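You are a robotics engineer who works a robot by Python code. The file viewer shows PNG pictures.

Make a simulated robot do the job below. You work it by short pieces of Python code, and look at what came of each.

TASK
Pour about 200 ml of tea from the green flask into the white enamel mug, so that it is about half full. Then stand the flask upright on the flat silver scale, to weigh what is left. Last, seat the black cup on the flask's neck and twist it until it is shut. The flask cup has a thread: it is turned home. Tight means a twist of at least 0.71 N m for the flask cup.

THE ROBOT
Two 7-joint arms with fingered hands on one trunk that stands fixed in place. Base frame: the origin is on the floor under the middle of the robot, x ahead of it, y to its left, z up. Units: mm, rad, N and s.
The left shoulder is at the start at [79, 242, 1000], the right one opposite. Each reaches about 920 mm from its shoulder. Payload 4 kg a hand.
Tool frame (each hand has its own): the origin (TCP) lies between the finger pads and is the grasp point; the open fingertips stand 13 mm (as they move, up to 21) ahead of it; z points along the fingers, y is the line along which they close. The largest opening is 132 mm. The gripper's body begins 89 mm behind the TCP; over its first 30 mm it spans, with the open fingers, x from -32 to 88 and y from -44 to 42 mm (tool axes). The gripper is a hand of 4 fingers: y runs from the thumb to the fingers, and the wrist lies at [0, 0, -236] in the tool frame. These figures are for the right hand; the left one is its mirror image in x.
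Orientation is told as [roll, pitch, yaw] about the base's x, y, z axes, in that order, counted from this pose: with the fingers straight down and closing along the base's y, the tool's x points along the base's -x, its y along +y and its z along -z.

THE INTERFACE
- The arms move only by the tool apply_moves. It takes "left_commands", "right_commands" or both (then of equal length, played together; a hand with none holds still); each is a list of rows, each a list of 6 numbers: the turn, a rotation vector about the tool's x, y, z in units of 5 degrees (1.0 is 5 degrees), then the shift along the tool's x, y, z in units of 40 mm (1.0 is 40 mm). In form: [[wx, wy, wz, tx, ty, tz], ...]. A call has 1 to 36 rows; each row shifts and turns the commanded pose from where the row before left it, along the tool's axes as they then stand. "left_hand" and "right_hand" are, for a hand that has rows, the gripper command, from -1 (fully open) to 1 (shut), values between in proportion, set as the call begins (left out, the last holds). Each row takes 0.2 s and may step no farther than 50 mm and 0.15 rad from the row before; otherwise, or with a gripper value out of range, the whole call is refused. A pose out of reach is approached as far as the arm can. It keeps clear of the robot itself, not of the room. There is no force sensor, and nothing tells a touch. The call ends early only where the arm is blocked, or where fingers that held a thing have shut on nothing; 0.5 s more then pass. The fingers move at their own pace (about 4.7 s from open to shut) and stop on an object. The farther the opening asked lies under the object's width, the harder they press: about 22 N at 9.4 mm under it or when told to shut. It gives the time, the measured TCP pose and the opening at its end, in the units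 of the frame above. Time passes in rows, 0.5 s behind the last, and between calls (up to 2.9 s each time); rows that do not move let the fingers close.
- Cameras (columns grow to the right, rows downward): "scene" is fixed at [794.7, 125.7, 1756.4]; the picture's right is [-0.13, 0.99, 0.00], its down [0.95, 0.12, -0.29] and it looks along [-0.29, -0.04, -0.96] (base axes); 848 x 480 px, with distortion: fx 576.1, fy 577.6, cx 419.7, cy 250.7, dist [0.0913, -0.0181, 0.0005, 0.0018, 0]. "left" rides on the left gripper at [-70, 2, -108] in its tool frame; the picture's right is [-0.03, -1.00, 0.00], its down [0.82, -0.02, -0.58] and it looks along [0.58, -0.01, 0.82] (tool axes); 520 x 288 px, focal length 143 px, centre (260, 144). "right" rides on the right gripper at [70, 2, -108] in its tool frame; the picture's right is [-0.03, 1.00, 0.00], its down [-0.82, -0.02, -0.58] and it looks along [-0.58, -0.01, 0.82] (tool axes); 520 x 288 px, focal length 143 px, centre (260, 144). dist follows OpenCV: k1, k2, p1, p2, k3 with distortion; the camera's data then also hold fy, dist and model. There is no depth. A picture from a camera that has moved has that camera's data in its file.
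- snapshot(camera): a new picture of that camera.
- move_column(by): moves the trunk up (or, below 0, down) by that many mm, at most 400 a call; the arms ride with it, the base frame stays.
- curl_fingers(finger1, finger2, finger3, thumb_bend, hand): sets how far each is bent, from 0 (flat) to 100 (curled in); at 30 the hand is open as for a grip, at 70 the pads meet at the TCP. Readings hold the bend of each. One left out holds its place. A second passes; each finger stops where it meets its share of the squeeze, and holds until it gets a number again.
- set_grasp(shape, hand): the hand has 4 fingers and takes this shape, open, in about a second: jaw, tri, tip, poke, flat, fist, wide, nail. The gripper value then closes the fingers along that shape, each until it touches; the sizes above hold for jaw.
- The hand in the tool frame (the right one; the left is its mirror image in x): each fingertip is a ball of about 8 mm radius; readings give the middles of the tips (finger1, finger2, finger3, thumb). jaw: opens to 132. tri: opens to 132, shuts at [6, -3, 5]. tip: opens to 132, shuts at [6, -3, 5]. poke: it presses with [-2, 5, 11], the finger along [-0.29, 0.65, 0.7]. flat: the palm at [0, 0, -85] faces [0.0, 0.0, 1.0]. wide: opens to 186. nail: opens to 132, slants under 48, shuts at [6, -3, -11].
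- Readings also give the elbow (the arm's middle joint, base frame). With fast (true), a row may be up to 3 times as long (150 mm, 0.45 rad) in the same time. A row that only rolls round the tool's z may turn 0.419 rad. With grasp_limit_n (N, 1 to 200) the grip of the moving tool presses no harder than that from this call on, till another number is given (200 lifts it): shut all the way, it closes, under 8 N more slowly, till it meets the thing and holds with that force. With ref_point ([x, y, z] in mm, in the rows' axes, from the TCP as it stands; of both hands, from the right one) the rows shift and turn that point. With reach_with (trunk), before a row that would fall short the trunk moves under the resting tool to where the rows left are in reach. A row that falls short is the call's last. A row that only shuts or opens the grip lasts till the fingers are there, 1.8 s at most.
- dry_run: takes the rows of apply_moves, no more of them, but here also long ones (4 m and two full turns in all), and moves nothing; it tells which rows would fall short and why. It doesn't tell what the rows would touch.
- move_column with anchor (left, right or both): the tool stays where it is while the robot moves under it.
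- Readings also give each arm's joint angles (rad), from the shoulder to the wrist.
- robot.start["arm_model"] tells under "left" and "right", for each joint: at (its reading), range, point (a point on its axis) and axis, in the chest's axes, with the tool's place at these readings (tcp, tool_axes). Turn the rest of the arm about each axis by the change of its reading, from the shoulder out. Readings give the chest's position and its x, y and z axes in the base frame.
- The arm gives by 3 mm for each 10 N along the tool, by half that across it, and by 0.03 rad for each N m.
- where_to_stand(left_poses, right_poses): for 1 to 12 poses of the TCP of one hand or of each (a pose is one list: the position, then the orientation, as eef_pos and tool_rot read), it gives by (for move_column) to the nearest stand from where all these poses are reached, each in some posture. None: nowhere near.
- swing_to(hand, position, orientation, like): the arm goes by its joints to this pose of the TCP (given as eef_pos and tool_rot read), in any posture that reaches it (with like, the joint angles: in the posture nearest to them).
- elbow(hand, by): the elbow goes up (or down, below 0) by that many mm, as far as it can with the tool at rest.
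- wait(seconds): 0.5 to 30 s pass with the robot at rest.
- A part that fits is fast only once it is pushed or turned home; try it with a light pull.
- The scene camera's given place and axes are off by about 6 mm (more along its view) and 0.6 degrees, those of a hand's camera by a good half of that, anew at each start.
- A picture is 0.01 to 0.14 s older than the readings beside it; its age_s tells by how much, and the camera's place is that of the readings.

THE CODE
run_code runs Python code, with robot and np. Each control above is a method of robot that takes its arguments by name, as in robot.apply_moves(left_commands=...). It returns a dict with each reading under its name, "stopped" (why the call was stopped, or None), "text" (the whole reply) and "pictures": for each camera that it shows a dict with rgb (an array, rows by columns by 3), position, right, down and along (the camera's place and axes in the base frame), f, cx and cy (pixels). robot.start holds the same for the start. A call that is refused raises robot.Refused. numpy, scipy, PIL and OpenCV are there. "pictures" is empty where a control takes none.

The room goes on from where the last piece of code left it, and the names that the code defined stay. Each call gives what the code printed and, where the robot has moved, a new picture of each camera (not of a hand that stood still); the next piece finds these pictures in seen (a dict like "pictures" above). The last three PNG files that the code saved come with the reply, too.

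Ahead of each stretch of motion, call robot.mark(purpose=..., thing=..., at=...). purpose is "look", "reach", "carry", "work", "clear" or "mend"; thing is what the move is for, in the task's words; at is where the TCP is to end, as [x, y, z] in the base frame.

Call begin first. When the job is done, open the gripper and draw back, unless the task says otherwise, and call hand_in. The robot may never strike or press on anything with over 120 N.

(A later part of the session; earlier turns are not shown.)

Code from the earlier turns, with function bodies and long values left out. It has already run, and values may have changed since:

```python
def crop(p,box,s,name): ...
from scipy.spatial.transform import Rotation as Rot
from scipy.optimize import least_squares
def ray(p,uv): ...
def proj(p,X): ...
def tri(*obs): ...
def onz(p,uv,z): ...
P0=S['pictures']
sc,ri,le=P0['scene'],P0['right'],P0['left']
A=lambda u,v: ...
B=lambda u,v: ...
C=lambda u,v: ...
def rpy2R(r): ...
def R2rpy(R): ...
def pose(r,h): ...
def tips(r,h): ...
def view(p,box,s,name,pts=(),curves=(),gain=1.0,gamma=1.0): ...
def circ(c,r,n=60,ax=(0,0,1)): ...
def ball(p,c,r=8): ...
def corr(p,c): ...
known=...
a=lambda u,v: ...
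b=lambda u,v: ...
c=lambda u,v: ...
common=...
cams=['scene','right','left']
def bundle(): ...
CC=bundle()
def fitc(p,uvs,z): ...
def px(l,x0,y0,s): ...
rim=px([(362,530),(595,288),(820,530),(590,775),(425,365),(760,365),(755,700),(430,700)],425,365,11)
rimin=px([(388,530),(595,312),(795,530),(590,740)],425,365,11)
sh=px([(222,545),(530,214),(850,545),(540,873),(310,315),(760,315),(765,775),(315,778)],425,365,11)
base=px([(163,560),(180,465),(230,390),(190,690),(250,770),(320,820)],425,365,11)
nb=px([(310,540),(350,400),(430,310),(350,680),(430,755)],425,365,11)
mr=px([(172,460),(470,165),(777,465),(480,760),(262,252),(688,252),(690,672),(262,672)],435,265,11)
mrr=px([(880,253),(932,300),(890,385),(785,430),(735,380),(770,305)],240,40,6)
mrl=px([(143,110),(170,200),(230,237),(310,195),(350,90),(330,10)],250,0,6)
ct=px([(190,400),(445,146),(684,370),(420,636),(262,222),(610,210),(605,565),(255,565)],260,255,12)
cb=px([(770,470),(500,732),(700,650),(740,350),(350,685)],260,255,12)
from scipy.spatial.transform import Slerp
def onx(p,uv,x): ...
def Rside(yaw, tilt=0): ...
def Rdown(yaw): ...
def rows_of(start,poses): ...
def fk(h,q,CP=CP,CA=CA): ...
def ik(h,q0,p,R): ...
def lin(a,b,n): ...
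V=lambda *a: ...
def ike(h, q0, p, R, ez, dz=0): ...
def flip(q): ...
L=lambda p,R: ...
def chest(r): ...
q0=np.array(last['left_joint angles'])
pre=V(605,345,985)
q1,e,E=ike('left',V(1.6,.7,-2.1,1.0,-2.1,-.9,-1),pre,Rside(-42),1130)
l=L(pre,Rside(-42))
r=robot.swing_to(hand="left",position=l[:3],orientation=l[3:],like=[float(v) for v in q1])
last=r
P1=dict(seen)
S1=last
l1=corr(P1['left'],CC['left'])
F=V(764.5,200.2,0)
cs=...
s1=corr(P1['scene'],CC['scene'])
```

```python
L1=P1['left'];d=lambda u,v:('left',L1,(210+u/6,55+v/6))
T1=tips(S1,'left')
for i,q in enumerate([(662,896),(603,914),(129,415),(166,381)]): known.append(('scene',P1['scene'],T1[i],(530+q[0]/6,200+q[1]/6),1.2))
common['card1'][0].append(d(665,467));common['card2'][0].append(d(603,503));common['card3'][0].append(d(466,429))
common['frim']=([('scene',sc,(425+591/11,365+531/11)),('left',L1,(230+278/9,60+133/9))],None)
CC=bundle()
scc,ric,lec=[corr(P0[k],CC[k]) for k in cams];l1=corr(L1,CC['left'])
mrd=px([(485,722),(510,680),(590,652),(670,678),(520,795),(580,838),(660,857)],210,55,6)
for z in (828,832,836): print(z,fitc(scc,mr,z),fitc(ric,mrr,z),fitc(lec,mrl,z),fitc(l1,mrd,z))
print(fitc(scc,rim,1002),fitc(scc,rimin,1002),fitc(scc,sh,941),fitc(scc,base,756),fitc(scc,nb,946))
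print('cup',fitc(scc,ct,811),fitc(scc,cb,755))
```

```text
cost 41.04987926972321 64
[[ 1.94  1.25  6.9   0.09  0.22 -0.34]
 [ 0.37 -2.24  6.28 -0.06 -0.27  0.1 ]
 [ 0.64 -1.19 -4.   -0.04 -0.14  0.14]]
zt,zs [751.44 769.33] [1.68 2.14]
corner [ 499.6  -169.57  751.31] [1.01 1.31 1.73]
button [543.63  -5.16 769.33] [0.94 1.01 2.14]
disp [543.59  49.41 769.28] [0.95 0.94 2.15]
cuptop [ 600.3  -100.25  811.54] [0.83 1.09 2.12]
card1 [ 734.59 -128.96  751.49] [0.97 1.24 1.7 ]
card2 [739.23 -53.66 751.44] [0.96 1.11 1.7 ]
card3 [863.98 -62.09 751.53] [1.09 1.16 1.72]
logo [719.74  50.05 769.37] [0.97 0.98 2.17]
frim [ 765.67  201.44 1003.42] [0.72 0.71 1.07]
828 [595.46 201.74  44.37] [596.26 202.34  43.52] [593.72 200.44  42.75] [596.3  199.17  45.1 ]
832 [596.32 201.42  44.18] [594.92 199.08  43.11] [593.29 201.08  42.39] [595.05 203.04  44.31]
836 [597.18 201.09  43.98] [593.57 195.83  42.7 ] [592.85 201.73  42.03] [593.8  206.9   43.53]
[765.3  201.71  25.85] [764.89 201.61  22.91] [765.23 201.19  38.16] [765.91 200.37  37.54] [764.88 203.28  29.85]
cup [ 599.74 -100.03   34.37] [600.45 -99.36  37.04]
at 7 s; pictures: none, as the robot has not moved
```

```python
CMD={'left':(pre.copy(),Rside(-42)),'right':(V(524.5,-145.8,1150.5),Rdown(0))}
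def ease(n,a=0.3):
    t=np.linspace(0,1,400);v=np.minimum(1,np.minimum(t,1-t)/a+0.05);s=np.cumsum(v);s=(s-s[0])/(s[-1]-s[0]);return np.interp(np.arange(1,n+1)/n,t,s)
def bez(P,s):
    P=[np.array(p,float) for p in P]
    while len(P)>1:P=[a+(b-a)*s for a,b in zip(P,P[1:])]
    return P[0]
def path(h,ctrl,R1,n,rs=(0,1),a=.3):
    p0,Ra=CMD[h];P=[p0]+list(ctrl);u=np.linspace(0,1,200);X=np.array([bez(P,s) for s in u]);d=np.r_[0,np.cumsum(np.linalg.norm(np.diff(X,axis=0),axis=1))];d=d/d[-1] if d[-1]>1e-6 else u
    sl=Slerp([0,1],Rot.from_matrix([Ra,R1]))
    return [(bez(P,np.interp(s,d,u)),sl(np.clip((s-rs[0])/(rs[1]-rs[0]),0,1)).as_matrix()) for s in ease(n,a)]
def show(r):
    print('t',r['t'],'stopped',r['stopped'])
    for h in ('left','right'):
        p,R=pose(r,h);print(h,p,'err',p-CMD[h][0],'rot err deg',np.degrees(Rot.from_matrix(R@CMD[h][1].T).as_rotvec()),'w',r[h+'_gripper_width'],'q',r[h+'_joint angles'],'E',r[h+'_elbow'],'\n   tips',r[h+'_fingertips'])
def go(left=None,right=None,dry=False,**kw):
    global last
    a={}
    if left is not None:a['left_commands']=rows_of(CMD['left'],left)
    if right is not None:a['right_commands']=rows_of(CMD['right'],right)
    if dry: r=robot.dry_run(**a);print(r['text']);return r
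    r=robot.apply_moves(**a,**kw);last=r
    if left is not None:CMD['left']=left[-1]
    if right is not None:CMD['right']=right[-1]
    show(r)
    extra=[l for l in r['text'].split('\n') if not l.startswith(('left_','right_','t:','chest','trunk'))]
    if extra:print(extra)
    return r
G=V(767.3,199.3,860)
lp=path('left',[V(665,297,925),V(715,251.6,868),G],Rside(-45),11,rs=(0,.6))
rp=path('right',[V(560,-128,1060),V(578,-116,970)],Rdown(0),11)
go(lp,rp,dry=True)
for h,pp in (('left',lp),('right',rp)): print(pp[-1][0]+np.array(last[h+'_fingertips'])@pp[-1][1].T)
print(np.array([p for p,R in lp]))
```

```text
every row is in reach
left fingertips at the last pose, as now bent (base frame): [[823.0, 248.0, 878.0], [823.0, 248.0, 842.0], [719.0, 143.0, 842.0], [719.0, 143.0, 878.0]]
right fingertips at the last pose, as now bent (base frame): [[559.0, -41.0, 966.0], [595.0, -41.0, 966.0], [595.0, -189.0, 966.0], [559.0, -189.0, 966.0]]
[[823.16 247.52 877.8 ]
 [823.44 248.37 842.4 ]
 [719.29 143.23 842.2 ]
 [718.72 143.37 877.1 ]]
[[ 560.3  -41.8  964.9]
 [ 596.1  -42.5  964.6]
 [ 595.8 -190.2  965.3]
 [ 560.4 -189.8  964.5]]
[[609.01 341.78 980.98]
 [618.89 333.79 971.  ]
 [634.57 320.89 955.12]
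 [653.79 304.68 935.85]
 [673.2  287.85 917.18]
 [692.97 270.21 899.67]
 [713.3  251.53 884.02]
 [734.31 231.65 871.22]
 [751.8  214.66 863.78]
 [762.9  203.69 860.79]
 [767.3  199.3  860.  ]]
at 7 s; pictures: scene
```

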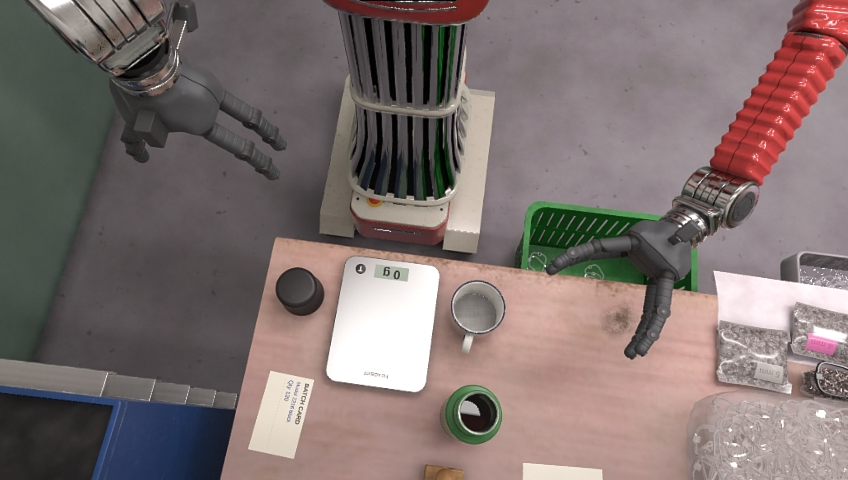

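```python
CMD['right']=(V(523.5,-144.8,1151.7),Rdown(0))
rp=path('right',[V(560,-128,1060),V(578,-116,970)],Rdown(0),11)
grip=lambda w:1-2*w/132
robot.mark(purpose="reach",thing="green flask",at=list(G))
r=go(lp,rp,left_hand=grip(104))
```

```text
t 10.4 stopped None
left [767.4 198.4 859.6] err [ 0.1 -0.9 -0.4] rot err deg [-0.05  0.15  0.19] w 104.0 q [1.466, 0.653, -2.051, 1.037, -2.047, -0.721, -1.049] E [332.6, 436.9, 1047.4] 
   tips [[-17.6, 59.8, 6.1], [18.9, 60.3, 5.8], [18.7, -60.0, 6.1], [-17.3, -60.5, 4.7]]
right [ 576.4 -117.5  967.6] err [-1.6 -1.5 -2.4] rot err deg [ 0.    0.17 -0.06] w 131.7 q [2.037, 0.438, -1.873, 1.459, 1.908, -1.471, -0.616] E [359.7, -368.7, 1231.2] 
   tips [[17.7, 74.2, 5.1], [-18.1, 73.5, 5.4], [-17.8, -74.2, 4.7], [17.6, -73.8, 5.5]]
["left joints allow a turn about the tool's z of: [2.269, -4.014]", "right joints allow a turn about the tool's z of: [3.84, -2.443]"]
at 10 s; pictures: scene, right, left
```

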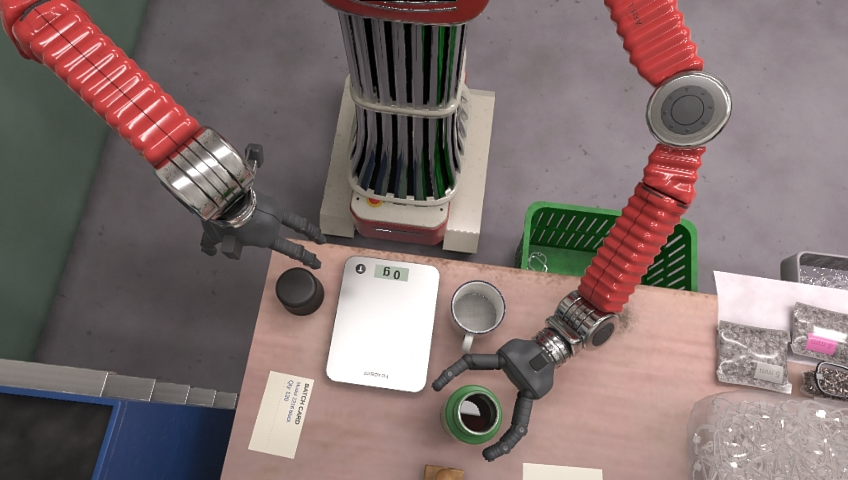

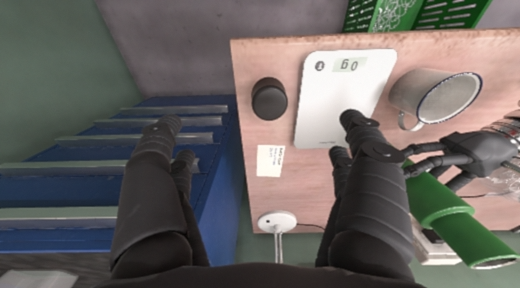

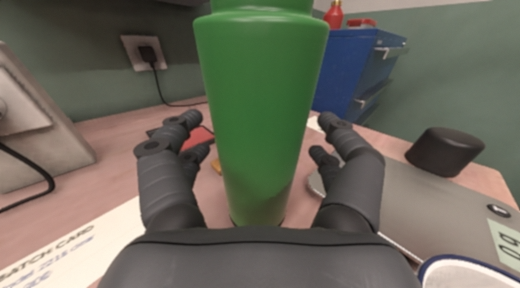

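```python
P2=dict(seen);S2=last
cam=lambda P,k:corr(P[k],CC[k])
ZT=751.5;F=V(765.3,201.3,ZT);M=V(595.3,201.2,830)
def flask(b,ax=V(0,0,1)): return [circ(b,38,ax=ax),circ(b+190*ax,38,ax=ax),circ(b+251.5*ax,25.8,ax=ax)]
cs=flask(F)+[circ(M,44)]
view(cam(P2,'scene'),(410,270,600,470),5,'a.png',tips(last,'left'),cs)
view(cam(P2,'left'),(100,0,520,288),3,'b.png',tips(last,'left'),cs+[circ(V(600.2,-99.8,ZT),37),circ(V(600.2,-99.8,810),34)])
view(cam(P2,'right'),(230,30,520,288),4,'c.png',tips(last,'left'),cs+[circ(V(600.2,-99.8,ZT),37),circ(V(600.2,-99.8,810),34)])
```

```text
at 10 s; pictures: a.png, b.png, c.png
```

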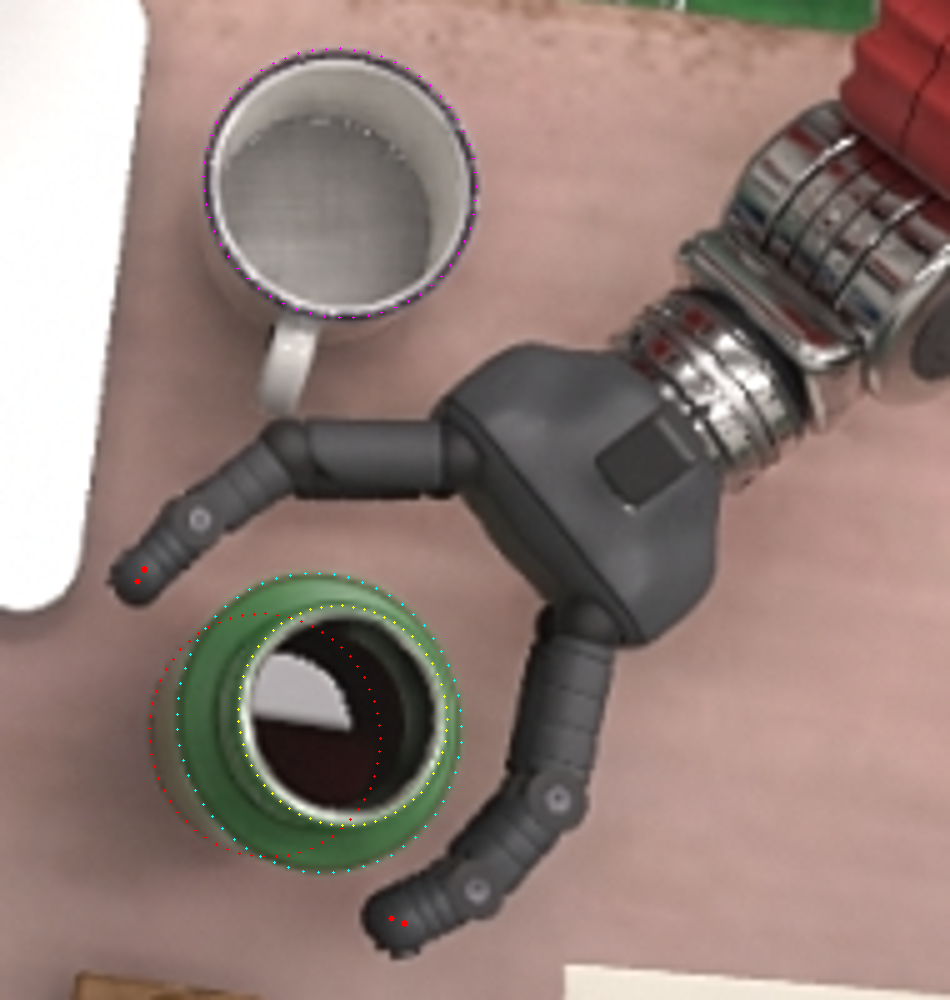

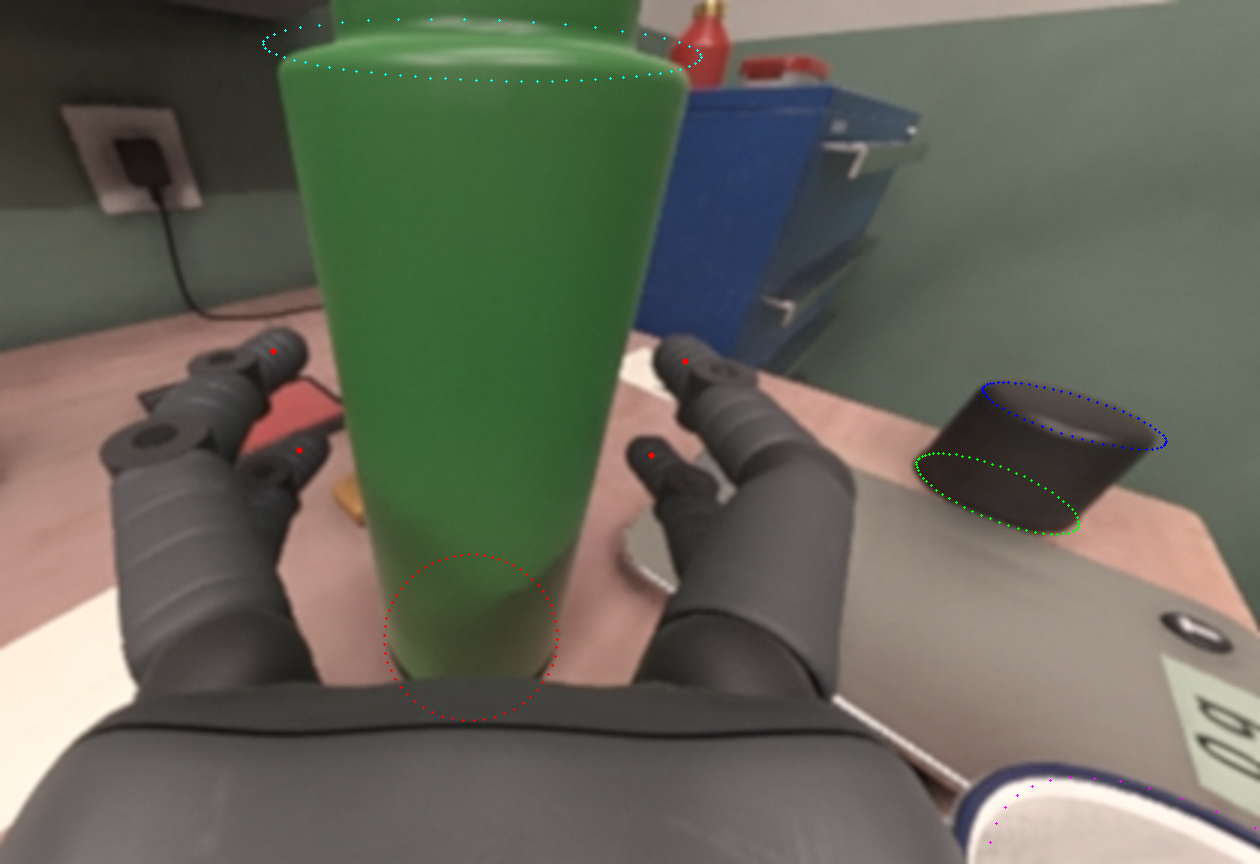

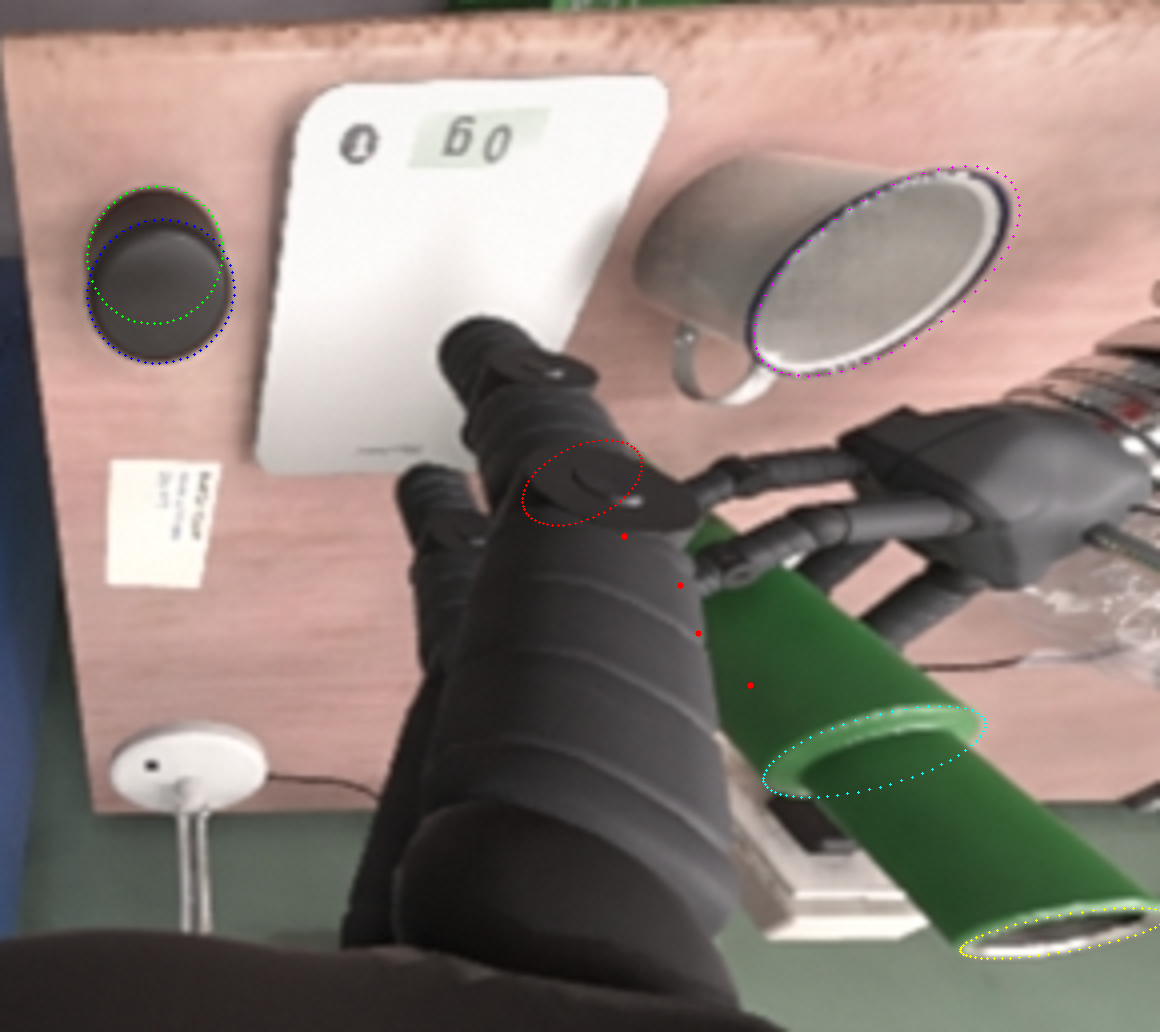

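```python
robot.mark(purpose="reach",thing="green flask",at=list(G))
r=go([CMD['left']],left_hand=1.0)
```

```text
t 13.1 stopped None
left [766.9 197.9 859.2] err [-0.4 -1.4 -0.8] rot err deg [-0.03  0.1   0.08] w 62.6 q [1.466, 0.649, -2.051, 1.035, -2.049, -0.723, -1.047] E [336.7, 435.8, 1045.0] 
   tips [[-18.2, 41.3, 5.4], [18.8, 41.1, 4.4], [18.6, -39.4, 4.5], [-18.1, -38.5, 5.4]]
right [ 576.5 -117.6  967.9] err [-1.5 -1.6 -2.1] rot err deg [ 0.    0.17 -0.06] w 131.7 q [2.039, 0.438, -1.871, 1.457, 1.909, -1.471, -0.618] E [359.7, -368.7, 1231.2] 
   tips [[17.7, 74.2, 5.1], [-18.1, 73.5, 5.4], [-17.8, -74.2, 4.7], [17.6, -73.8, 5.5]]
["left joints allow a turn about the tool's z of: [2.269, -4.014]"]
at 13 s; pictures: scene, left
```

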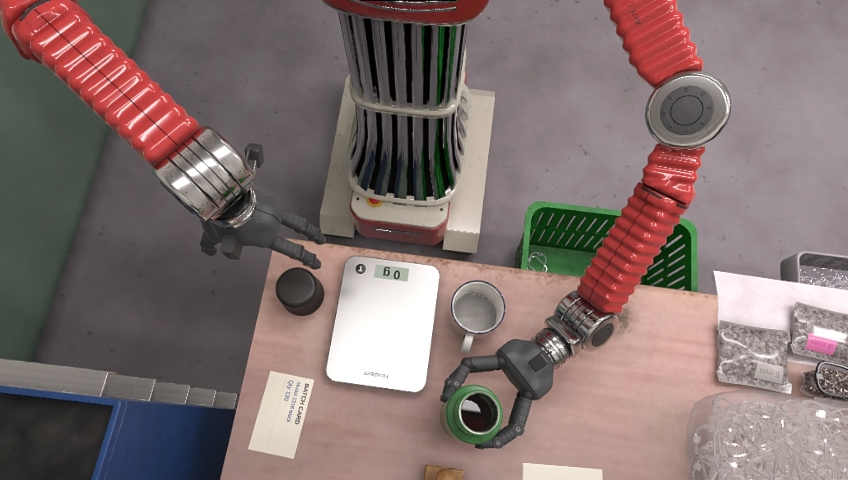

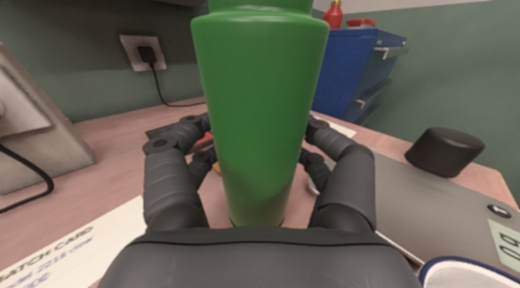

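```python
P3=dict(seen);S3=last
def green(p):
    im=p['rgb'].astype(float);return (im[...,1]-(im[...,0]+im[...,2])/2)
def edges(p,rows):
    g=green(p);out=[]
    for v in rows:
        row=g[v-1:v+2].mean(0)
        for sgn in (-1,1):
            u=258
            while row[u]>14 and 5<u<515:u+=sgn
            ins=row[u-3*sgn];outs=row[u+3*sgn];th=(ins+outs)/2
            k=u-3*sgn
            while row[k+sgn]>th:k+=sgn
            out.append((k+.5+sgn*(row[k]-th)/(row[k]-row[k+sgn]),v+.5))
    return out
def inhand(pic,r_,rad=None,fix=None):
    p=corr(pic,CC['left']);t,R=pose(r_,'left')
    E=edges(pic,list(range(30,108,3))+list(range(192,214,3)))
    D=np.array([R.T@ray(p,e)[1] for e in E]);o=R.T@(p['position']-t)
    def f(x):
        c=V(0,x[0],x[1]);a=V(-1,x[2],x[3]);n=np.cross(D,a);n/=np.linalg.norm(n,axis=1)[:,None]
        return np.abs(n@(o-c))-rad
    s=least_squares(f,[0,-3,0,0],loss='soft_l1',f_scale=.3)
    g=green(pic)[:, 200:208].mean(1);k=40
    while k>1 and g[k]>20:k-=1
    return s.x*[1,1,57.3,57.3],np.std(s.fun).round(2),round(k+(20-g[k])/(g[k+1]-g[k]),1)
t,R=pose(S2,'left');print('true before',R.T@(V(765.3,201.3,t[2])-t),R.T@V(0,0,1)*57.3)
for rad in (36,37,38): print(rad,inhand(P2['left'],S2,rad),inhand(P3['left'],S3,rad))
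view(cam(P3,'scene'),(420,330,570,470),7,'a.png',tips(last,'left'),cs)
```

```text
true before [ 0.    0.58 -3.53] [-57.3   -0.14  -0.07]
36 (array([  4.65,   8.24,  -4.05, -13.34]), np.float64(2.24), np.float64(14.6)) (array([  6.52,   8.81,  -4.24, -14.63]), np.float64(3.31), np.float64(14.1))
37 (array([  4.61,  11.04,  -4.05, -13.33]), np.float64(2.31), np.float64(14.6)) (array([  6.5 ,  11.57,  -4.24, -14.63]), np.float64(3.4), np.float64(14.1))
38 (array([  4.57,  13.84,  -4.05, -13.33]), np.float64(2.37), np.float64(14.6)) (array([  6.48,  14.32,  -4.24, -14.63]), np.float64(3.49), np.float64(14.1))
at 13 s; pictures: a.png
```

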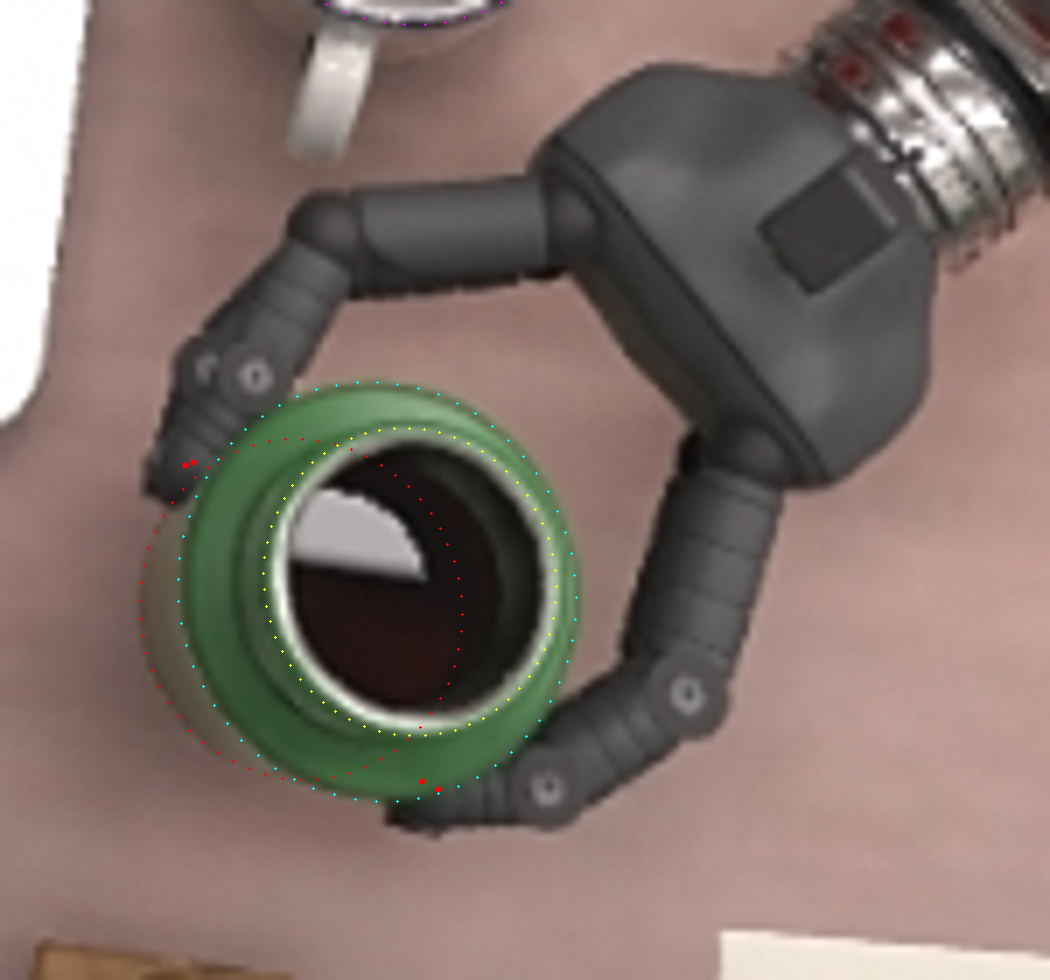

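```python
def inhand(pic,r_,rad=37,x0=(0.5,-3,0,0),dbg=None,W=(7,4)):
    p=corr(pic,CC['left']);t,R=pose(r_,'left');o=R.T@(p['position']-t);im=pic['rgb'].astype(float)
    Mx=R.T@np.array([p['right'],p['down'],p['along']]).T
    dirs=lambda E:np.c_[(E[:,0]-260)/p['f'],(E[:,1]-144)/p['f'],np.ones(len(E))]@Mx.T
    def sd(x,D):
        c=V(0,x[0],x[1]);a=V(-1,x[2],x[3]);n=np.cross(D,a);n/=np.linalg.norm(n,axis=1)[:,None];return n@(o-c)
    x=np.array(x0,float)/[1,1,57.3,57.3]
    for w in W:
        E=[]
        for v in list(range(32,106,2))+list(range(192,216,1)):
            us=np.arange(150,370)+.5;s=np.abs(sd(x,dirs(np.c_[us,np.full(len(us),v+.5)])))<rad
            for ue,sg in ((us[s][0],-1),(us[s][-1],1)):
                k=int(ue);seg=im[v,k-w:k+w+1];ch=seg[:,1]/(seg.sum(1)+10)
                j=np.argmax(-sg*np.diff(ch));k=k-w+j
                seg=im[v,k-2:k+4];dv=seg[-1]-seg[0]
                if np.linalg.norm(dv)<15: continue
                al=np.clip((seg-seg[0])@dv/(dv@dv),0,1);E.append((k+4-al.sum(),v+.5))
        E=np.array(E);D=dirs(E)
        s=least_squares(lambda x:np.abs(sd(x,D))-rad,x,loss='cauchy',f_scale=.4);x=s.x
    g=green(pic)[:, 200:208].mean(1);k=40
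    while k>1 and g[k]>20:k-=1
    return x*[1,1,57.3,57.3],float(np.median(np.abs(s.fun)).round(2)),float(round(k+(20-g[k])/(g[k+1]-g[k]),1))
for rad in (36,36.5,37): print(rad,inhand(P2['left'],S2,rad),inhand(P3['left'],S3,rad))
# volume kept at a tilt
def kept(th,rb=33,rn=23,Hs=188,H=251.5,z0=5):
    z=np.arange(z0,H,.5)+.25;r=np.where(z<Hs,rb,rn)
    d=np.clip((rn-(H-z)/np.tan(np.radians(th)))/r,-1,1)
    return (r*r*(np.arccos(d)-d*np.sqrt(1-d*d))).sum()*.5/1000
for rb in (27,30,34): print(rb,'V at 95 below rim',round(np.pi*rb*rb*151/1000),[(th,round(kept(th,rb))) for th in (55,60,65,70,72,74,76,78,80,82,84,86)])
```

```text
36 (array([ 0.2 , -4.47, -0.21, -1.92]), 0.2, 14.6) (array([ 1.61, -5.82, -0.13, -2.04]), 0.19, 14.1)
36.5 (array([ 0.19, -3.05, -0.21, -1.91]), 0.21, 14.6) (array([ 1.61, -4.42, -0.13, -2.04]), 0.19, 14.1)
37 (array([ 0.17, -1.63, -0.2 , -1.91]), 0.21, 14.6) (array([ 1.6 , -3.03, -0.13, -2.04]), 0.19, 14.1)
27 V at 95 below rim 346 [(55, 470), (60, 456), (65, 436), (70, 406), (72, 389), (74, 368), (76, 341), (78, 305), (80, 258), (82, 204), (84, 149), (86, 97)]
30 V at 95 below rim 427 [(55, 567), (60, 551), (65, 527), (70, 491), (72, 471), (74, 445), (76, 412), (78, 368), (80, 312), (82, 252), (84, 191), (86, 132)]
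34 V at 95 below rim 548 [(55, 712), (60, 692), (65, 662), (70, 616), (72, 589), (74, 556), (76, 514), (78, 457), (80, 392), (82, 323), (84, 254), (86, 187)]
at 13 s; pictures: none, as the robot has not moved
```

```python
LIP=V(-143.8,-23.8,-4.9);U=V(-1,-1,0)/2**.5
LT=M-15*U
def pourpose(th,z):
    R=Rside(-45,th);p=LT-R@LIP;p[2]=z;return p,R
pe,Re=pourpose(62,872);print(pe,pe+Re@LIP)
lp=path('left',[G+[0,0,45],V(750,262,905),pe],Re,22,rs=(.15,1))
for p,R in lp[::3]:
    b=np.vstack([circ(p+R@V(107.7,2,-4.9),37,ax=R[:,0])]);print(p,'bottom',b[:,2].min().round(),'lip',p+R@LIP)
r=go(lp,dry=True)
if 'every row is in reach' in r['text']:
    robot.mark(purpose="carry",thing="green flask",at=list(pe))
    r=go(lp);print(inhand(r['pictures']['left'],r,36.5) if 'left' in r['pictures'] else r['pictures'].keys())
```

```text
[707.05 306.02 872.  ] [605.91 211.81 918.5 ]
[767.3  199.31 861.2 ] bottom 753.0 lip [ 747.    185.95 1005.  ]
[766.7  201.35 872.91] bottom 765.0 lip [ 746.4   187.99 1016.71]
[761.48 216.51 890.1 ] bottom 779.0 lip [ 728.12  190.08 1029.59]
[750.92 241.2  895.42] bottom 782.0 lip [ 695.14  192.35 1021.01]
[737.98 265.28 892.02] bottom 784.0 lip [662.74 196.97 996.62]
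[723.32 287.03 883.7 ] bottom 786.0 lip [632.69 203.33 961.48]
[711.64 301.15 875.47] bottom 789.0 lip [612.84 209.27 930.84]
[707.05 306.02 872.  ] bottom 791.0 lip [605.91 211.81 918.5 ]
every row is in reach
left fingertips at the last pose, as now bent (base frame): [[713.0, 305.0, 917.0], [735.0, 327.0, 900.0], [709.0, 301.0, 829.0], [687.0, 279.0, 847.0]]
t 18.8 stopped None
left [705.7 306.2 872.8] err [-1.35  0.18  0.8 ] rot err deg [-0.14  0.13 -0.16] w 62.6 q [1.447, 0.948, -1.977, 1.206, -2.278, -0.782, -2.026] E [271.2, 512.0, 1056.5] 
   tips [[-18.5, 40.0, 6.0], [18.7, 40.5, 4.5], [17.9, -39.7, 5.0], [-18.6, -38.5, 5.4]]
right [ 576.9 -117.3  967.6] err [-1.1 -1.3 -2.4] rot err deg [ 0.    0.17 -0.06] w 131.7 q [2.039, 0.438, -1.871, 1.457, 1.908, -1.471, -0.618] E [359.7, -368.7, 1231.2] 
   tips [[17.7, 74.2, 5.1], [-18.1, 73.5, 5.4], [-17.8, -74.2, 4.7], [17.6, -73.8, 5.5]]
["left joints allow a turn about the tool's z of: [1.222, -5.061]"]
dict_keys([])
at 19 s; pictures: scene, left
```

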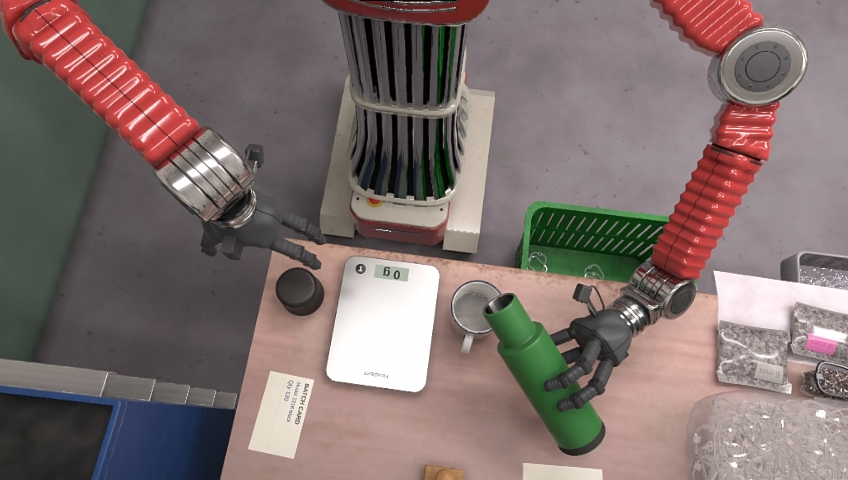

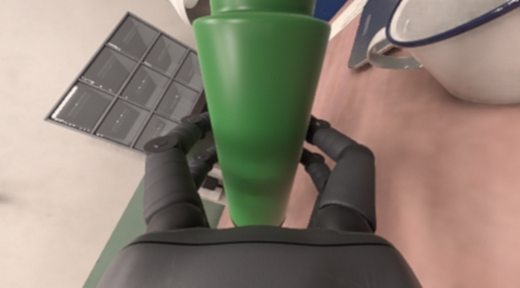

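```python
def look(ov=True,lv=None):
    global PP
    PP={k:robot.snapshot(camera=k)['pictures'][k] for k in cams}
    ih=inhand(PP['left'],last,36.5,x0=(1.6,-4.4,0,-2));print('in hand',ih)
    t,R=pose(last,'left');ax=-R[:,0];b=t+R@V(107.7,2,-4.9);lip=t+R@LIP
    print('tilt',np.degrees(np.arccos(ax[2])).round(2),'lip',lip)
    cs=[circ(b+251.5*ax,25.8,24,ax=ax),np.array([[lip[0],lip[1],z] for z in np.arange(760,lip[2],10)])] if ov else []
    if lv: cs=[circ(V(M[0],M[1],z),39.5,30) for z in lv]
    view(cam(PP,'scene'),(430,260,550,370),8,'a.png',curves=cs)
    view(cam(PP,'right'),(370,50,520,200),7,'b.png',curves=cs)
look()
```

```text
in hand (array([ 1.57, -1.29, -1.45, -5.15]), 0.4, 16.2)
tilt 61.81 lip [604.4  212.37 919.75]
at 19 s; pictures: a.png, b.png
```

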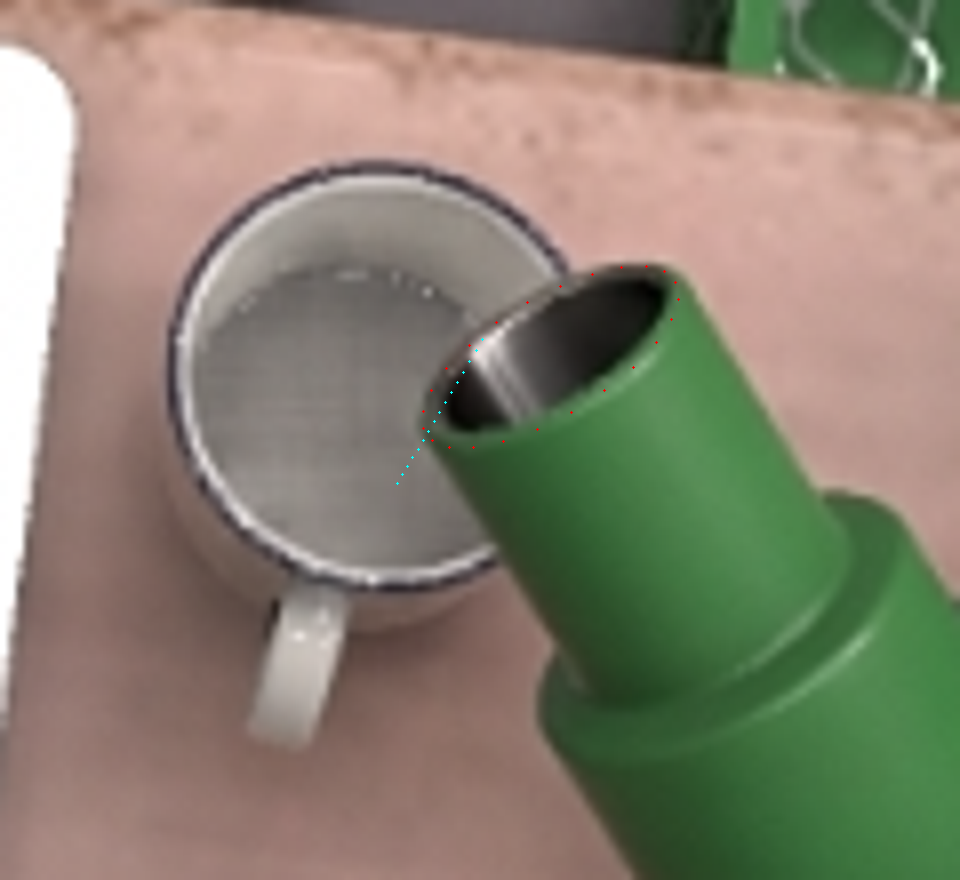

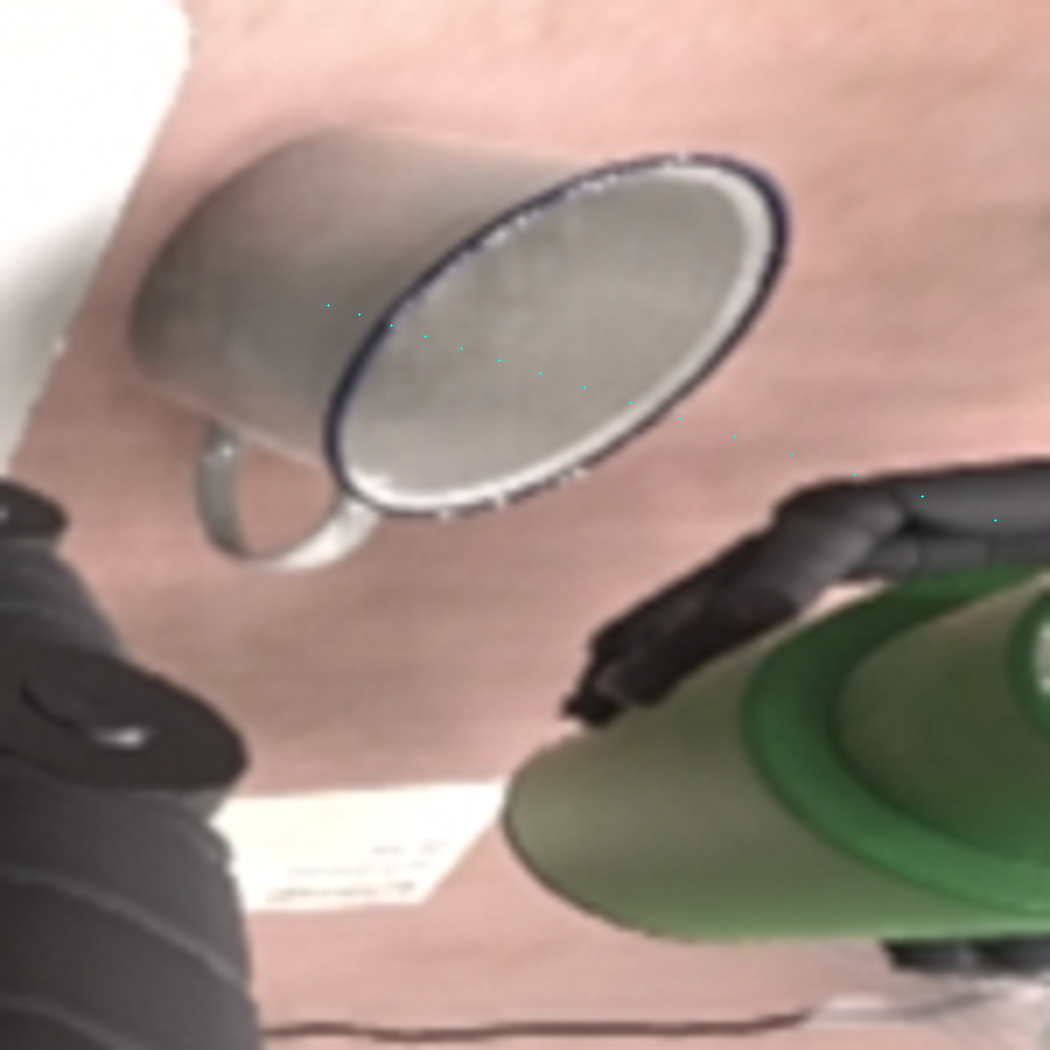

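```python
PE=dict(PP)
TH=62
def zof(th): return float(np.interp(th,[62,70,90],[872,861,861]))
def tilt(th,n,hold=0):
    global TH
    lp=[pourpose(a,zof(a)) for a in TH+(th-TH)*ease(n,.25)];lp+=[lp[-1]]*hold;TH=th
    robot.mark(purpose="work",thing="pour tea from the green flask into the white enamel mug",at=list(lp[-1][0]))
    return go(lp)
tilt(72,9);look()
```

```text
t 20.9 stopped None
left [711.2 310.3 860.3] err [-0.08  0.05 -0.7 ] rot err deg [-0.13  0.27 -0.08] w 62.6 q [1.408, 0.922, -1.948, 1.145, -2.307, -0.805, -2.169] E [273.2, 505.8, 1049.5] 
   tips [[-18.5, 40.0, 6.0], [18.7, 40.5, 4.5], [17.9, -39.7, 5.0], [-18.6, -38.5, 5.4]]
right [ 576.9 -116.8  966.7] err [-1.1 -0.8 -3.3] rot err deg [ 0.    0.17 -0.06] w 131.7 q [2.037, 0.438, -1.871, 1.457, 1.908, -1.471, -0.616] E [359.7, -368.7, 1231.2] 
   tips [[17.7, 74.2, 5.1], [-18.1, 73.5, 5.4], [-17.8, -74.2, 4.7], [17.6, -73.8, 5.5]]
["left joints allow a turn about the tool's z of: [1.047, -5.236]"]
in hand (array([ 1.8 , -1.42, -1.33, -4.53]), 0.35, 16.4)
tilt 71.72 lip [605.8  212.05 882.81]
at 21 s; pictures: scene, left, a.png, b.png
```

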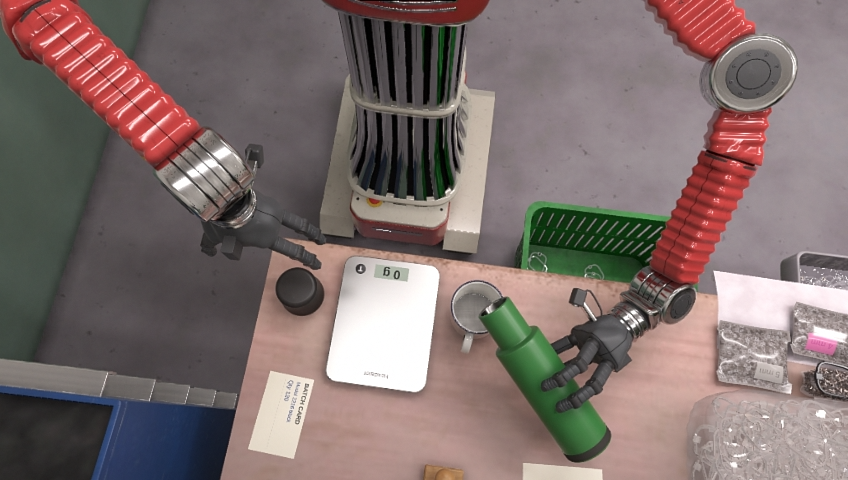

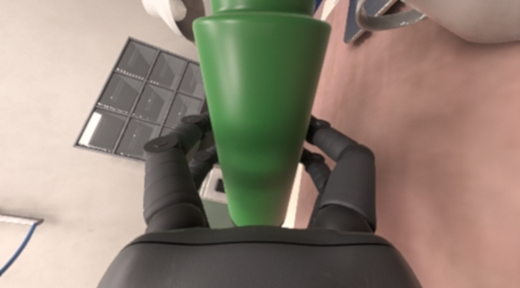

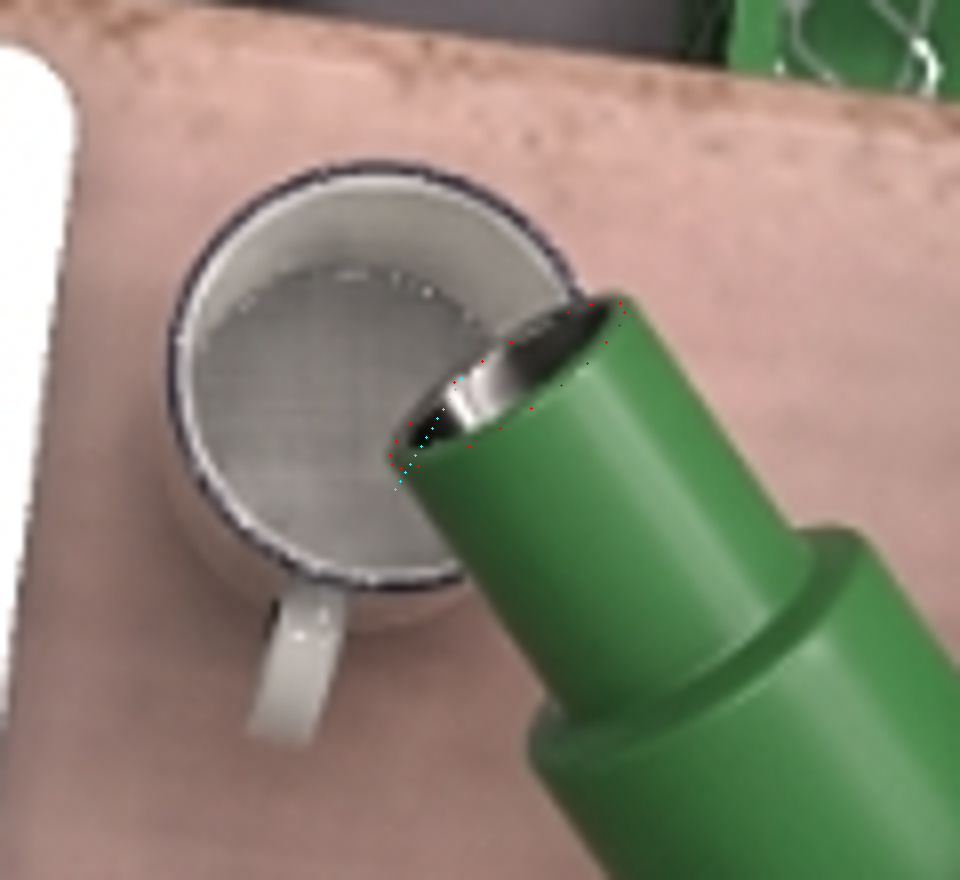

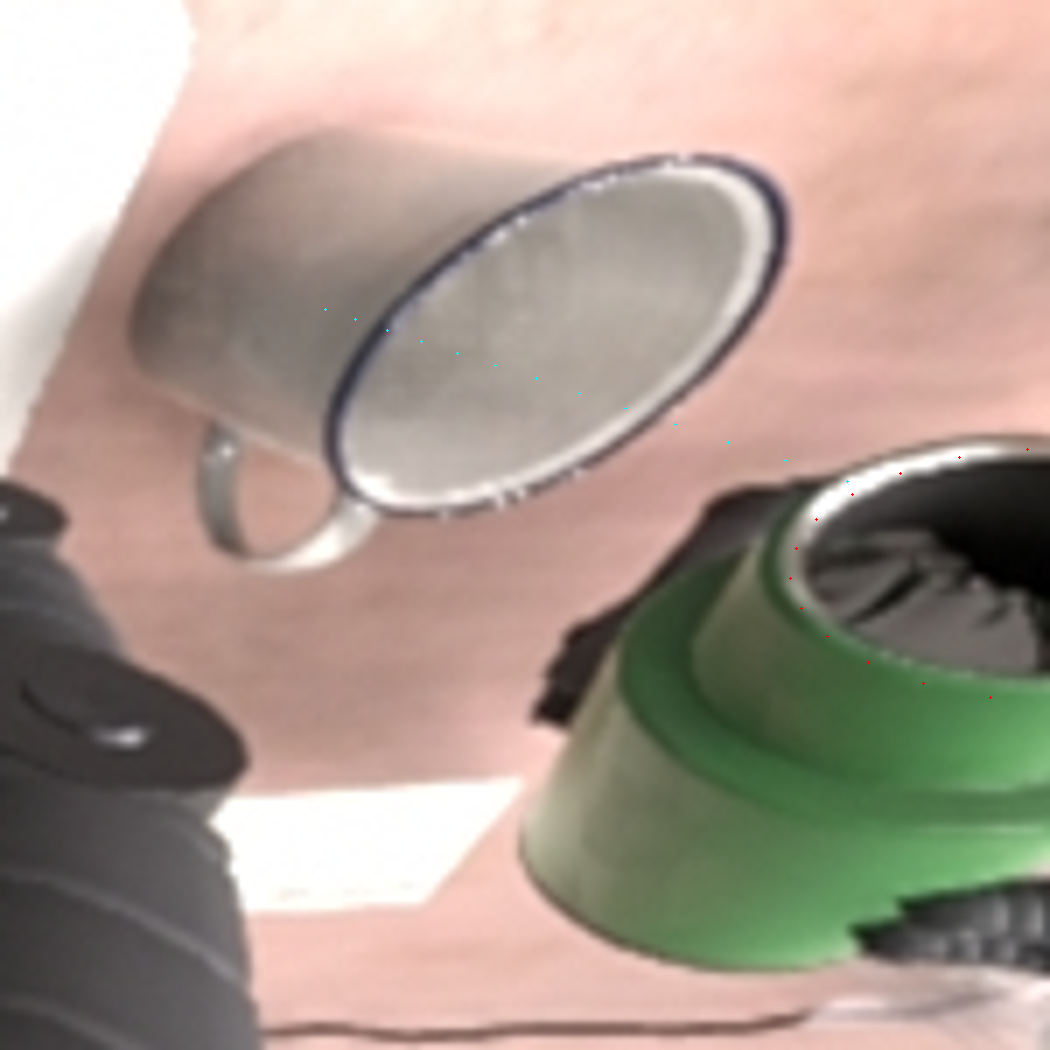

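```python
tilt(77,9);look()
```

```text
t 23.3 stopped None
left [712.3 310.6 859.9] err [ 0.07 -0.6  -1.1 ] rot err deg [-0.06  0.36 -0.04] w 62.8 q [1.401, 0.92, -1.934, 1.136, -2.325, -0.803, -2.244] E [269.6, 505.9, 1045.7] 
   tips [[-18.5, 40.0, 6.0], [18.7, 40.5, 4.5], [17.9, -39.7, 5.0], [-18.6, -38.5, 5.4]]
right [ 576.9 -116.7  966.7] err [-1.1 -0.7 -3.3] rot err deg [ 0.    0.17 -0.06] w 131.7 q [2.037, 0.438, -1.871, 1.457, 1.908, -1.471, -0.616] E [359.7, -368.7, 1231.2] 
   tips [[17.7, 74.2, 5.1], [-18.1, 73.5, 5.4], [-17.8, -74.2, 4.7], [17.6, -73.8, 5.5]]
["left joints allow a turn about the tool's z of: [0.873, -5.411]"]
in hand (array([ 3.42, -3.13, -1.2 , -3.58]), 0.4, 16.5)
tilt 76.71 lip [605.97 211.28 869.82]
at 24 s; pictures: scene, left, a.png, b.png
```

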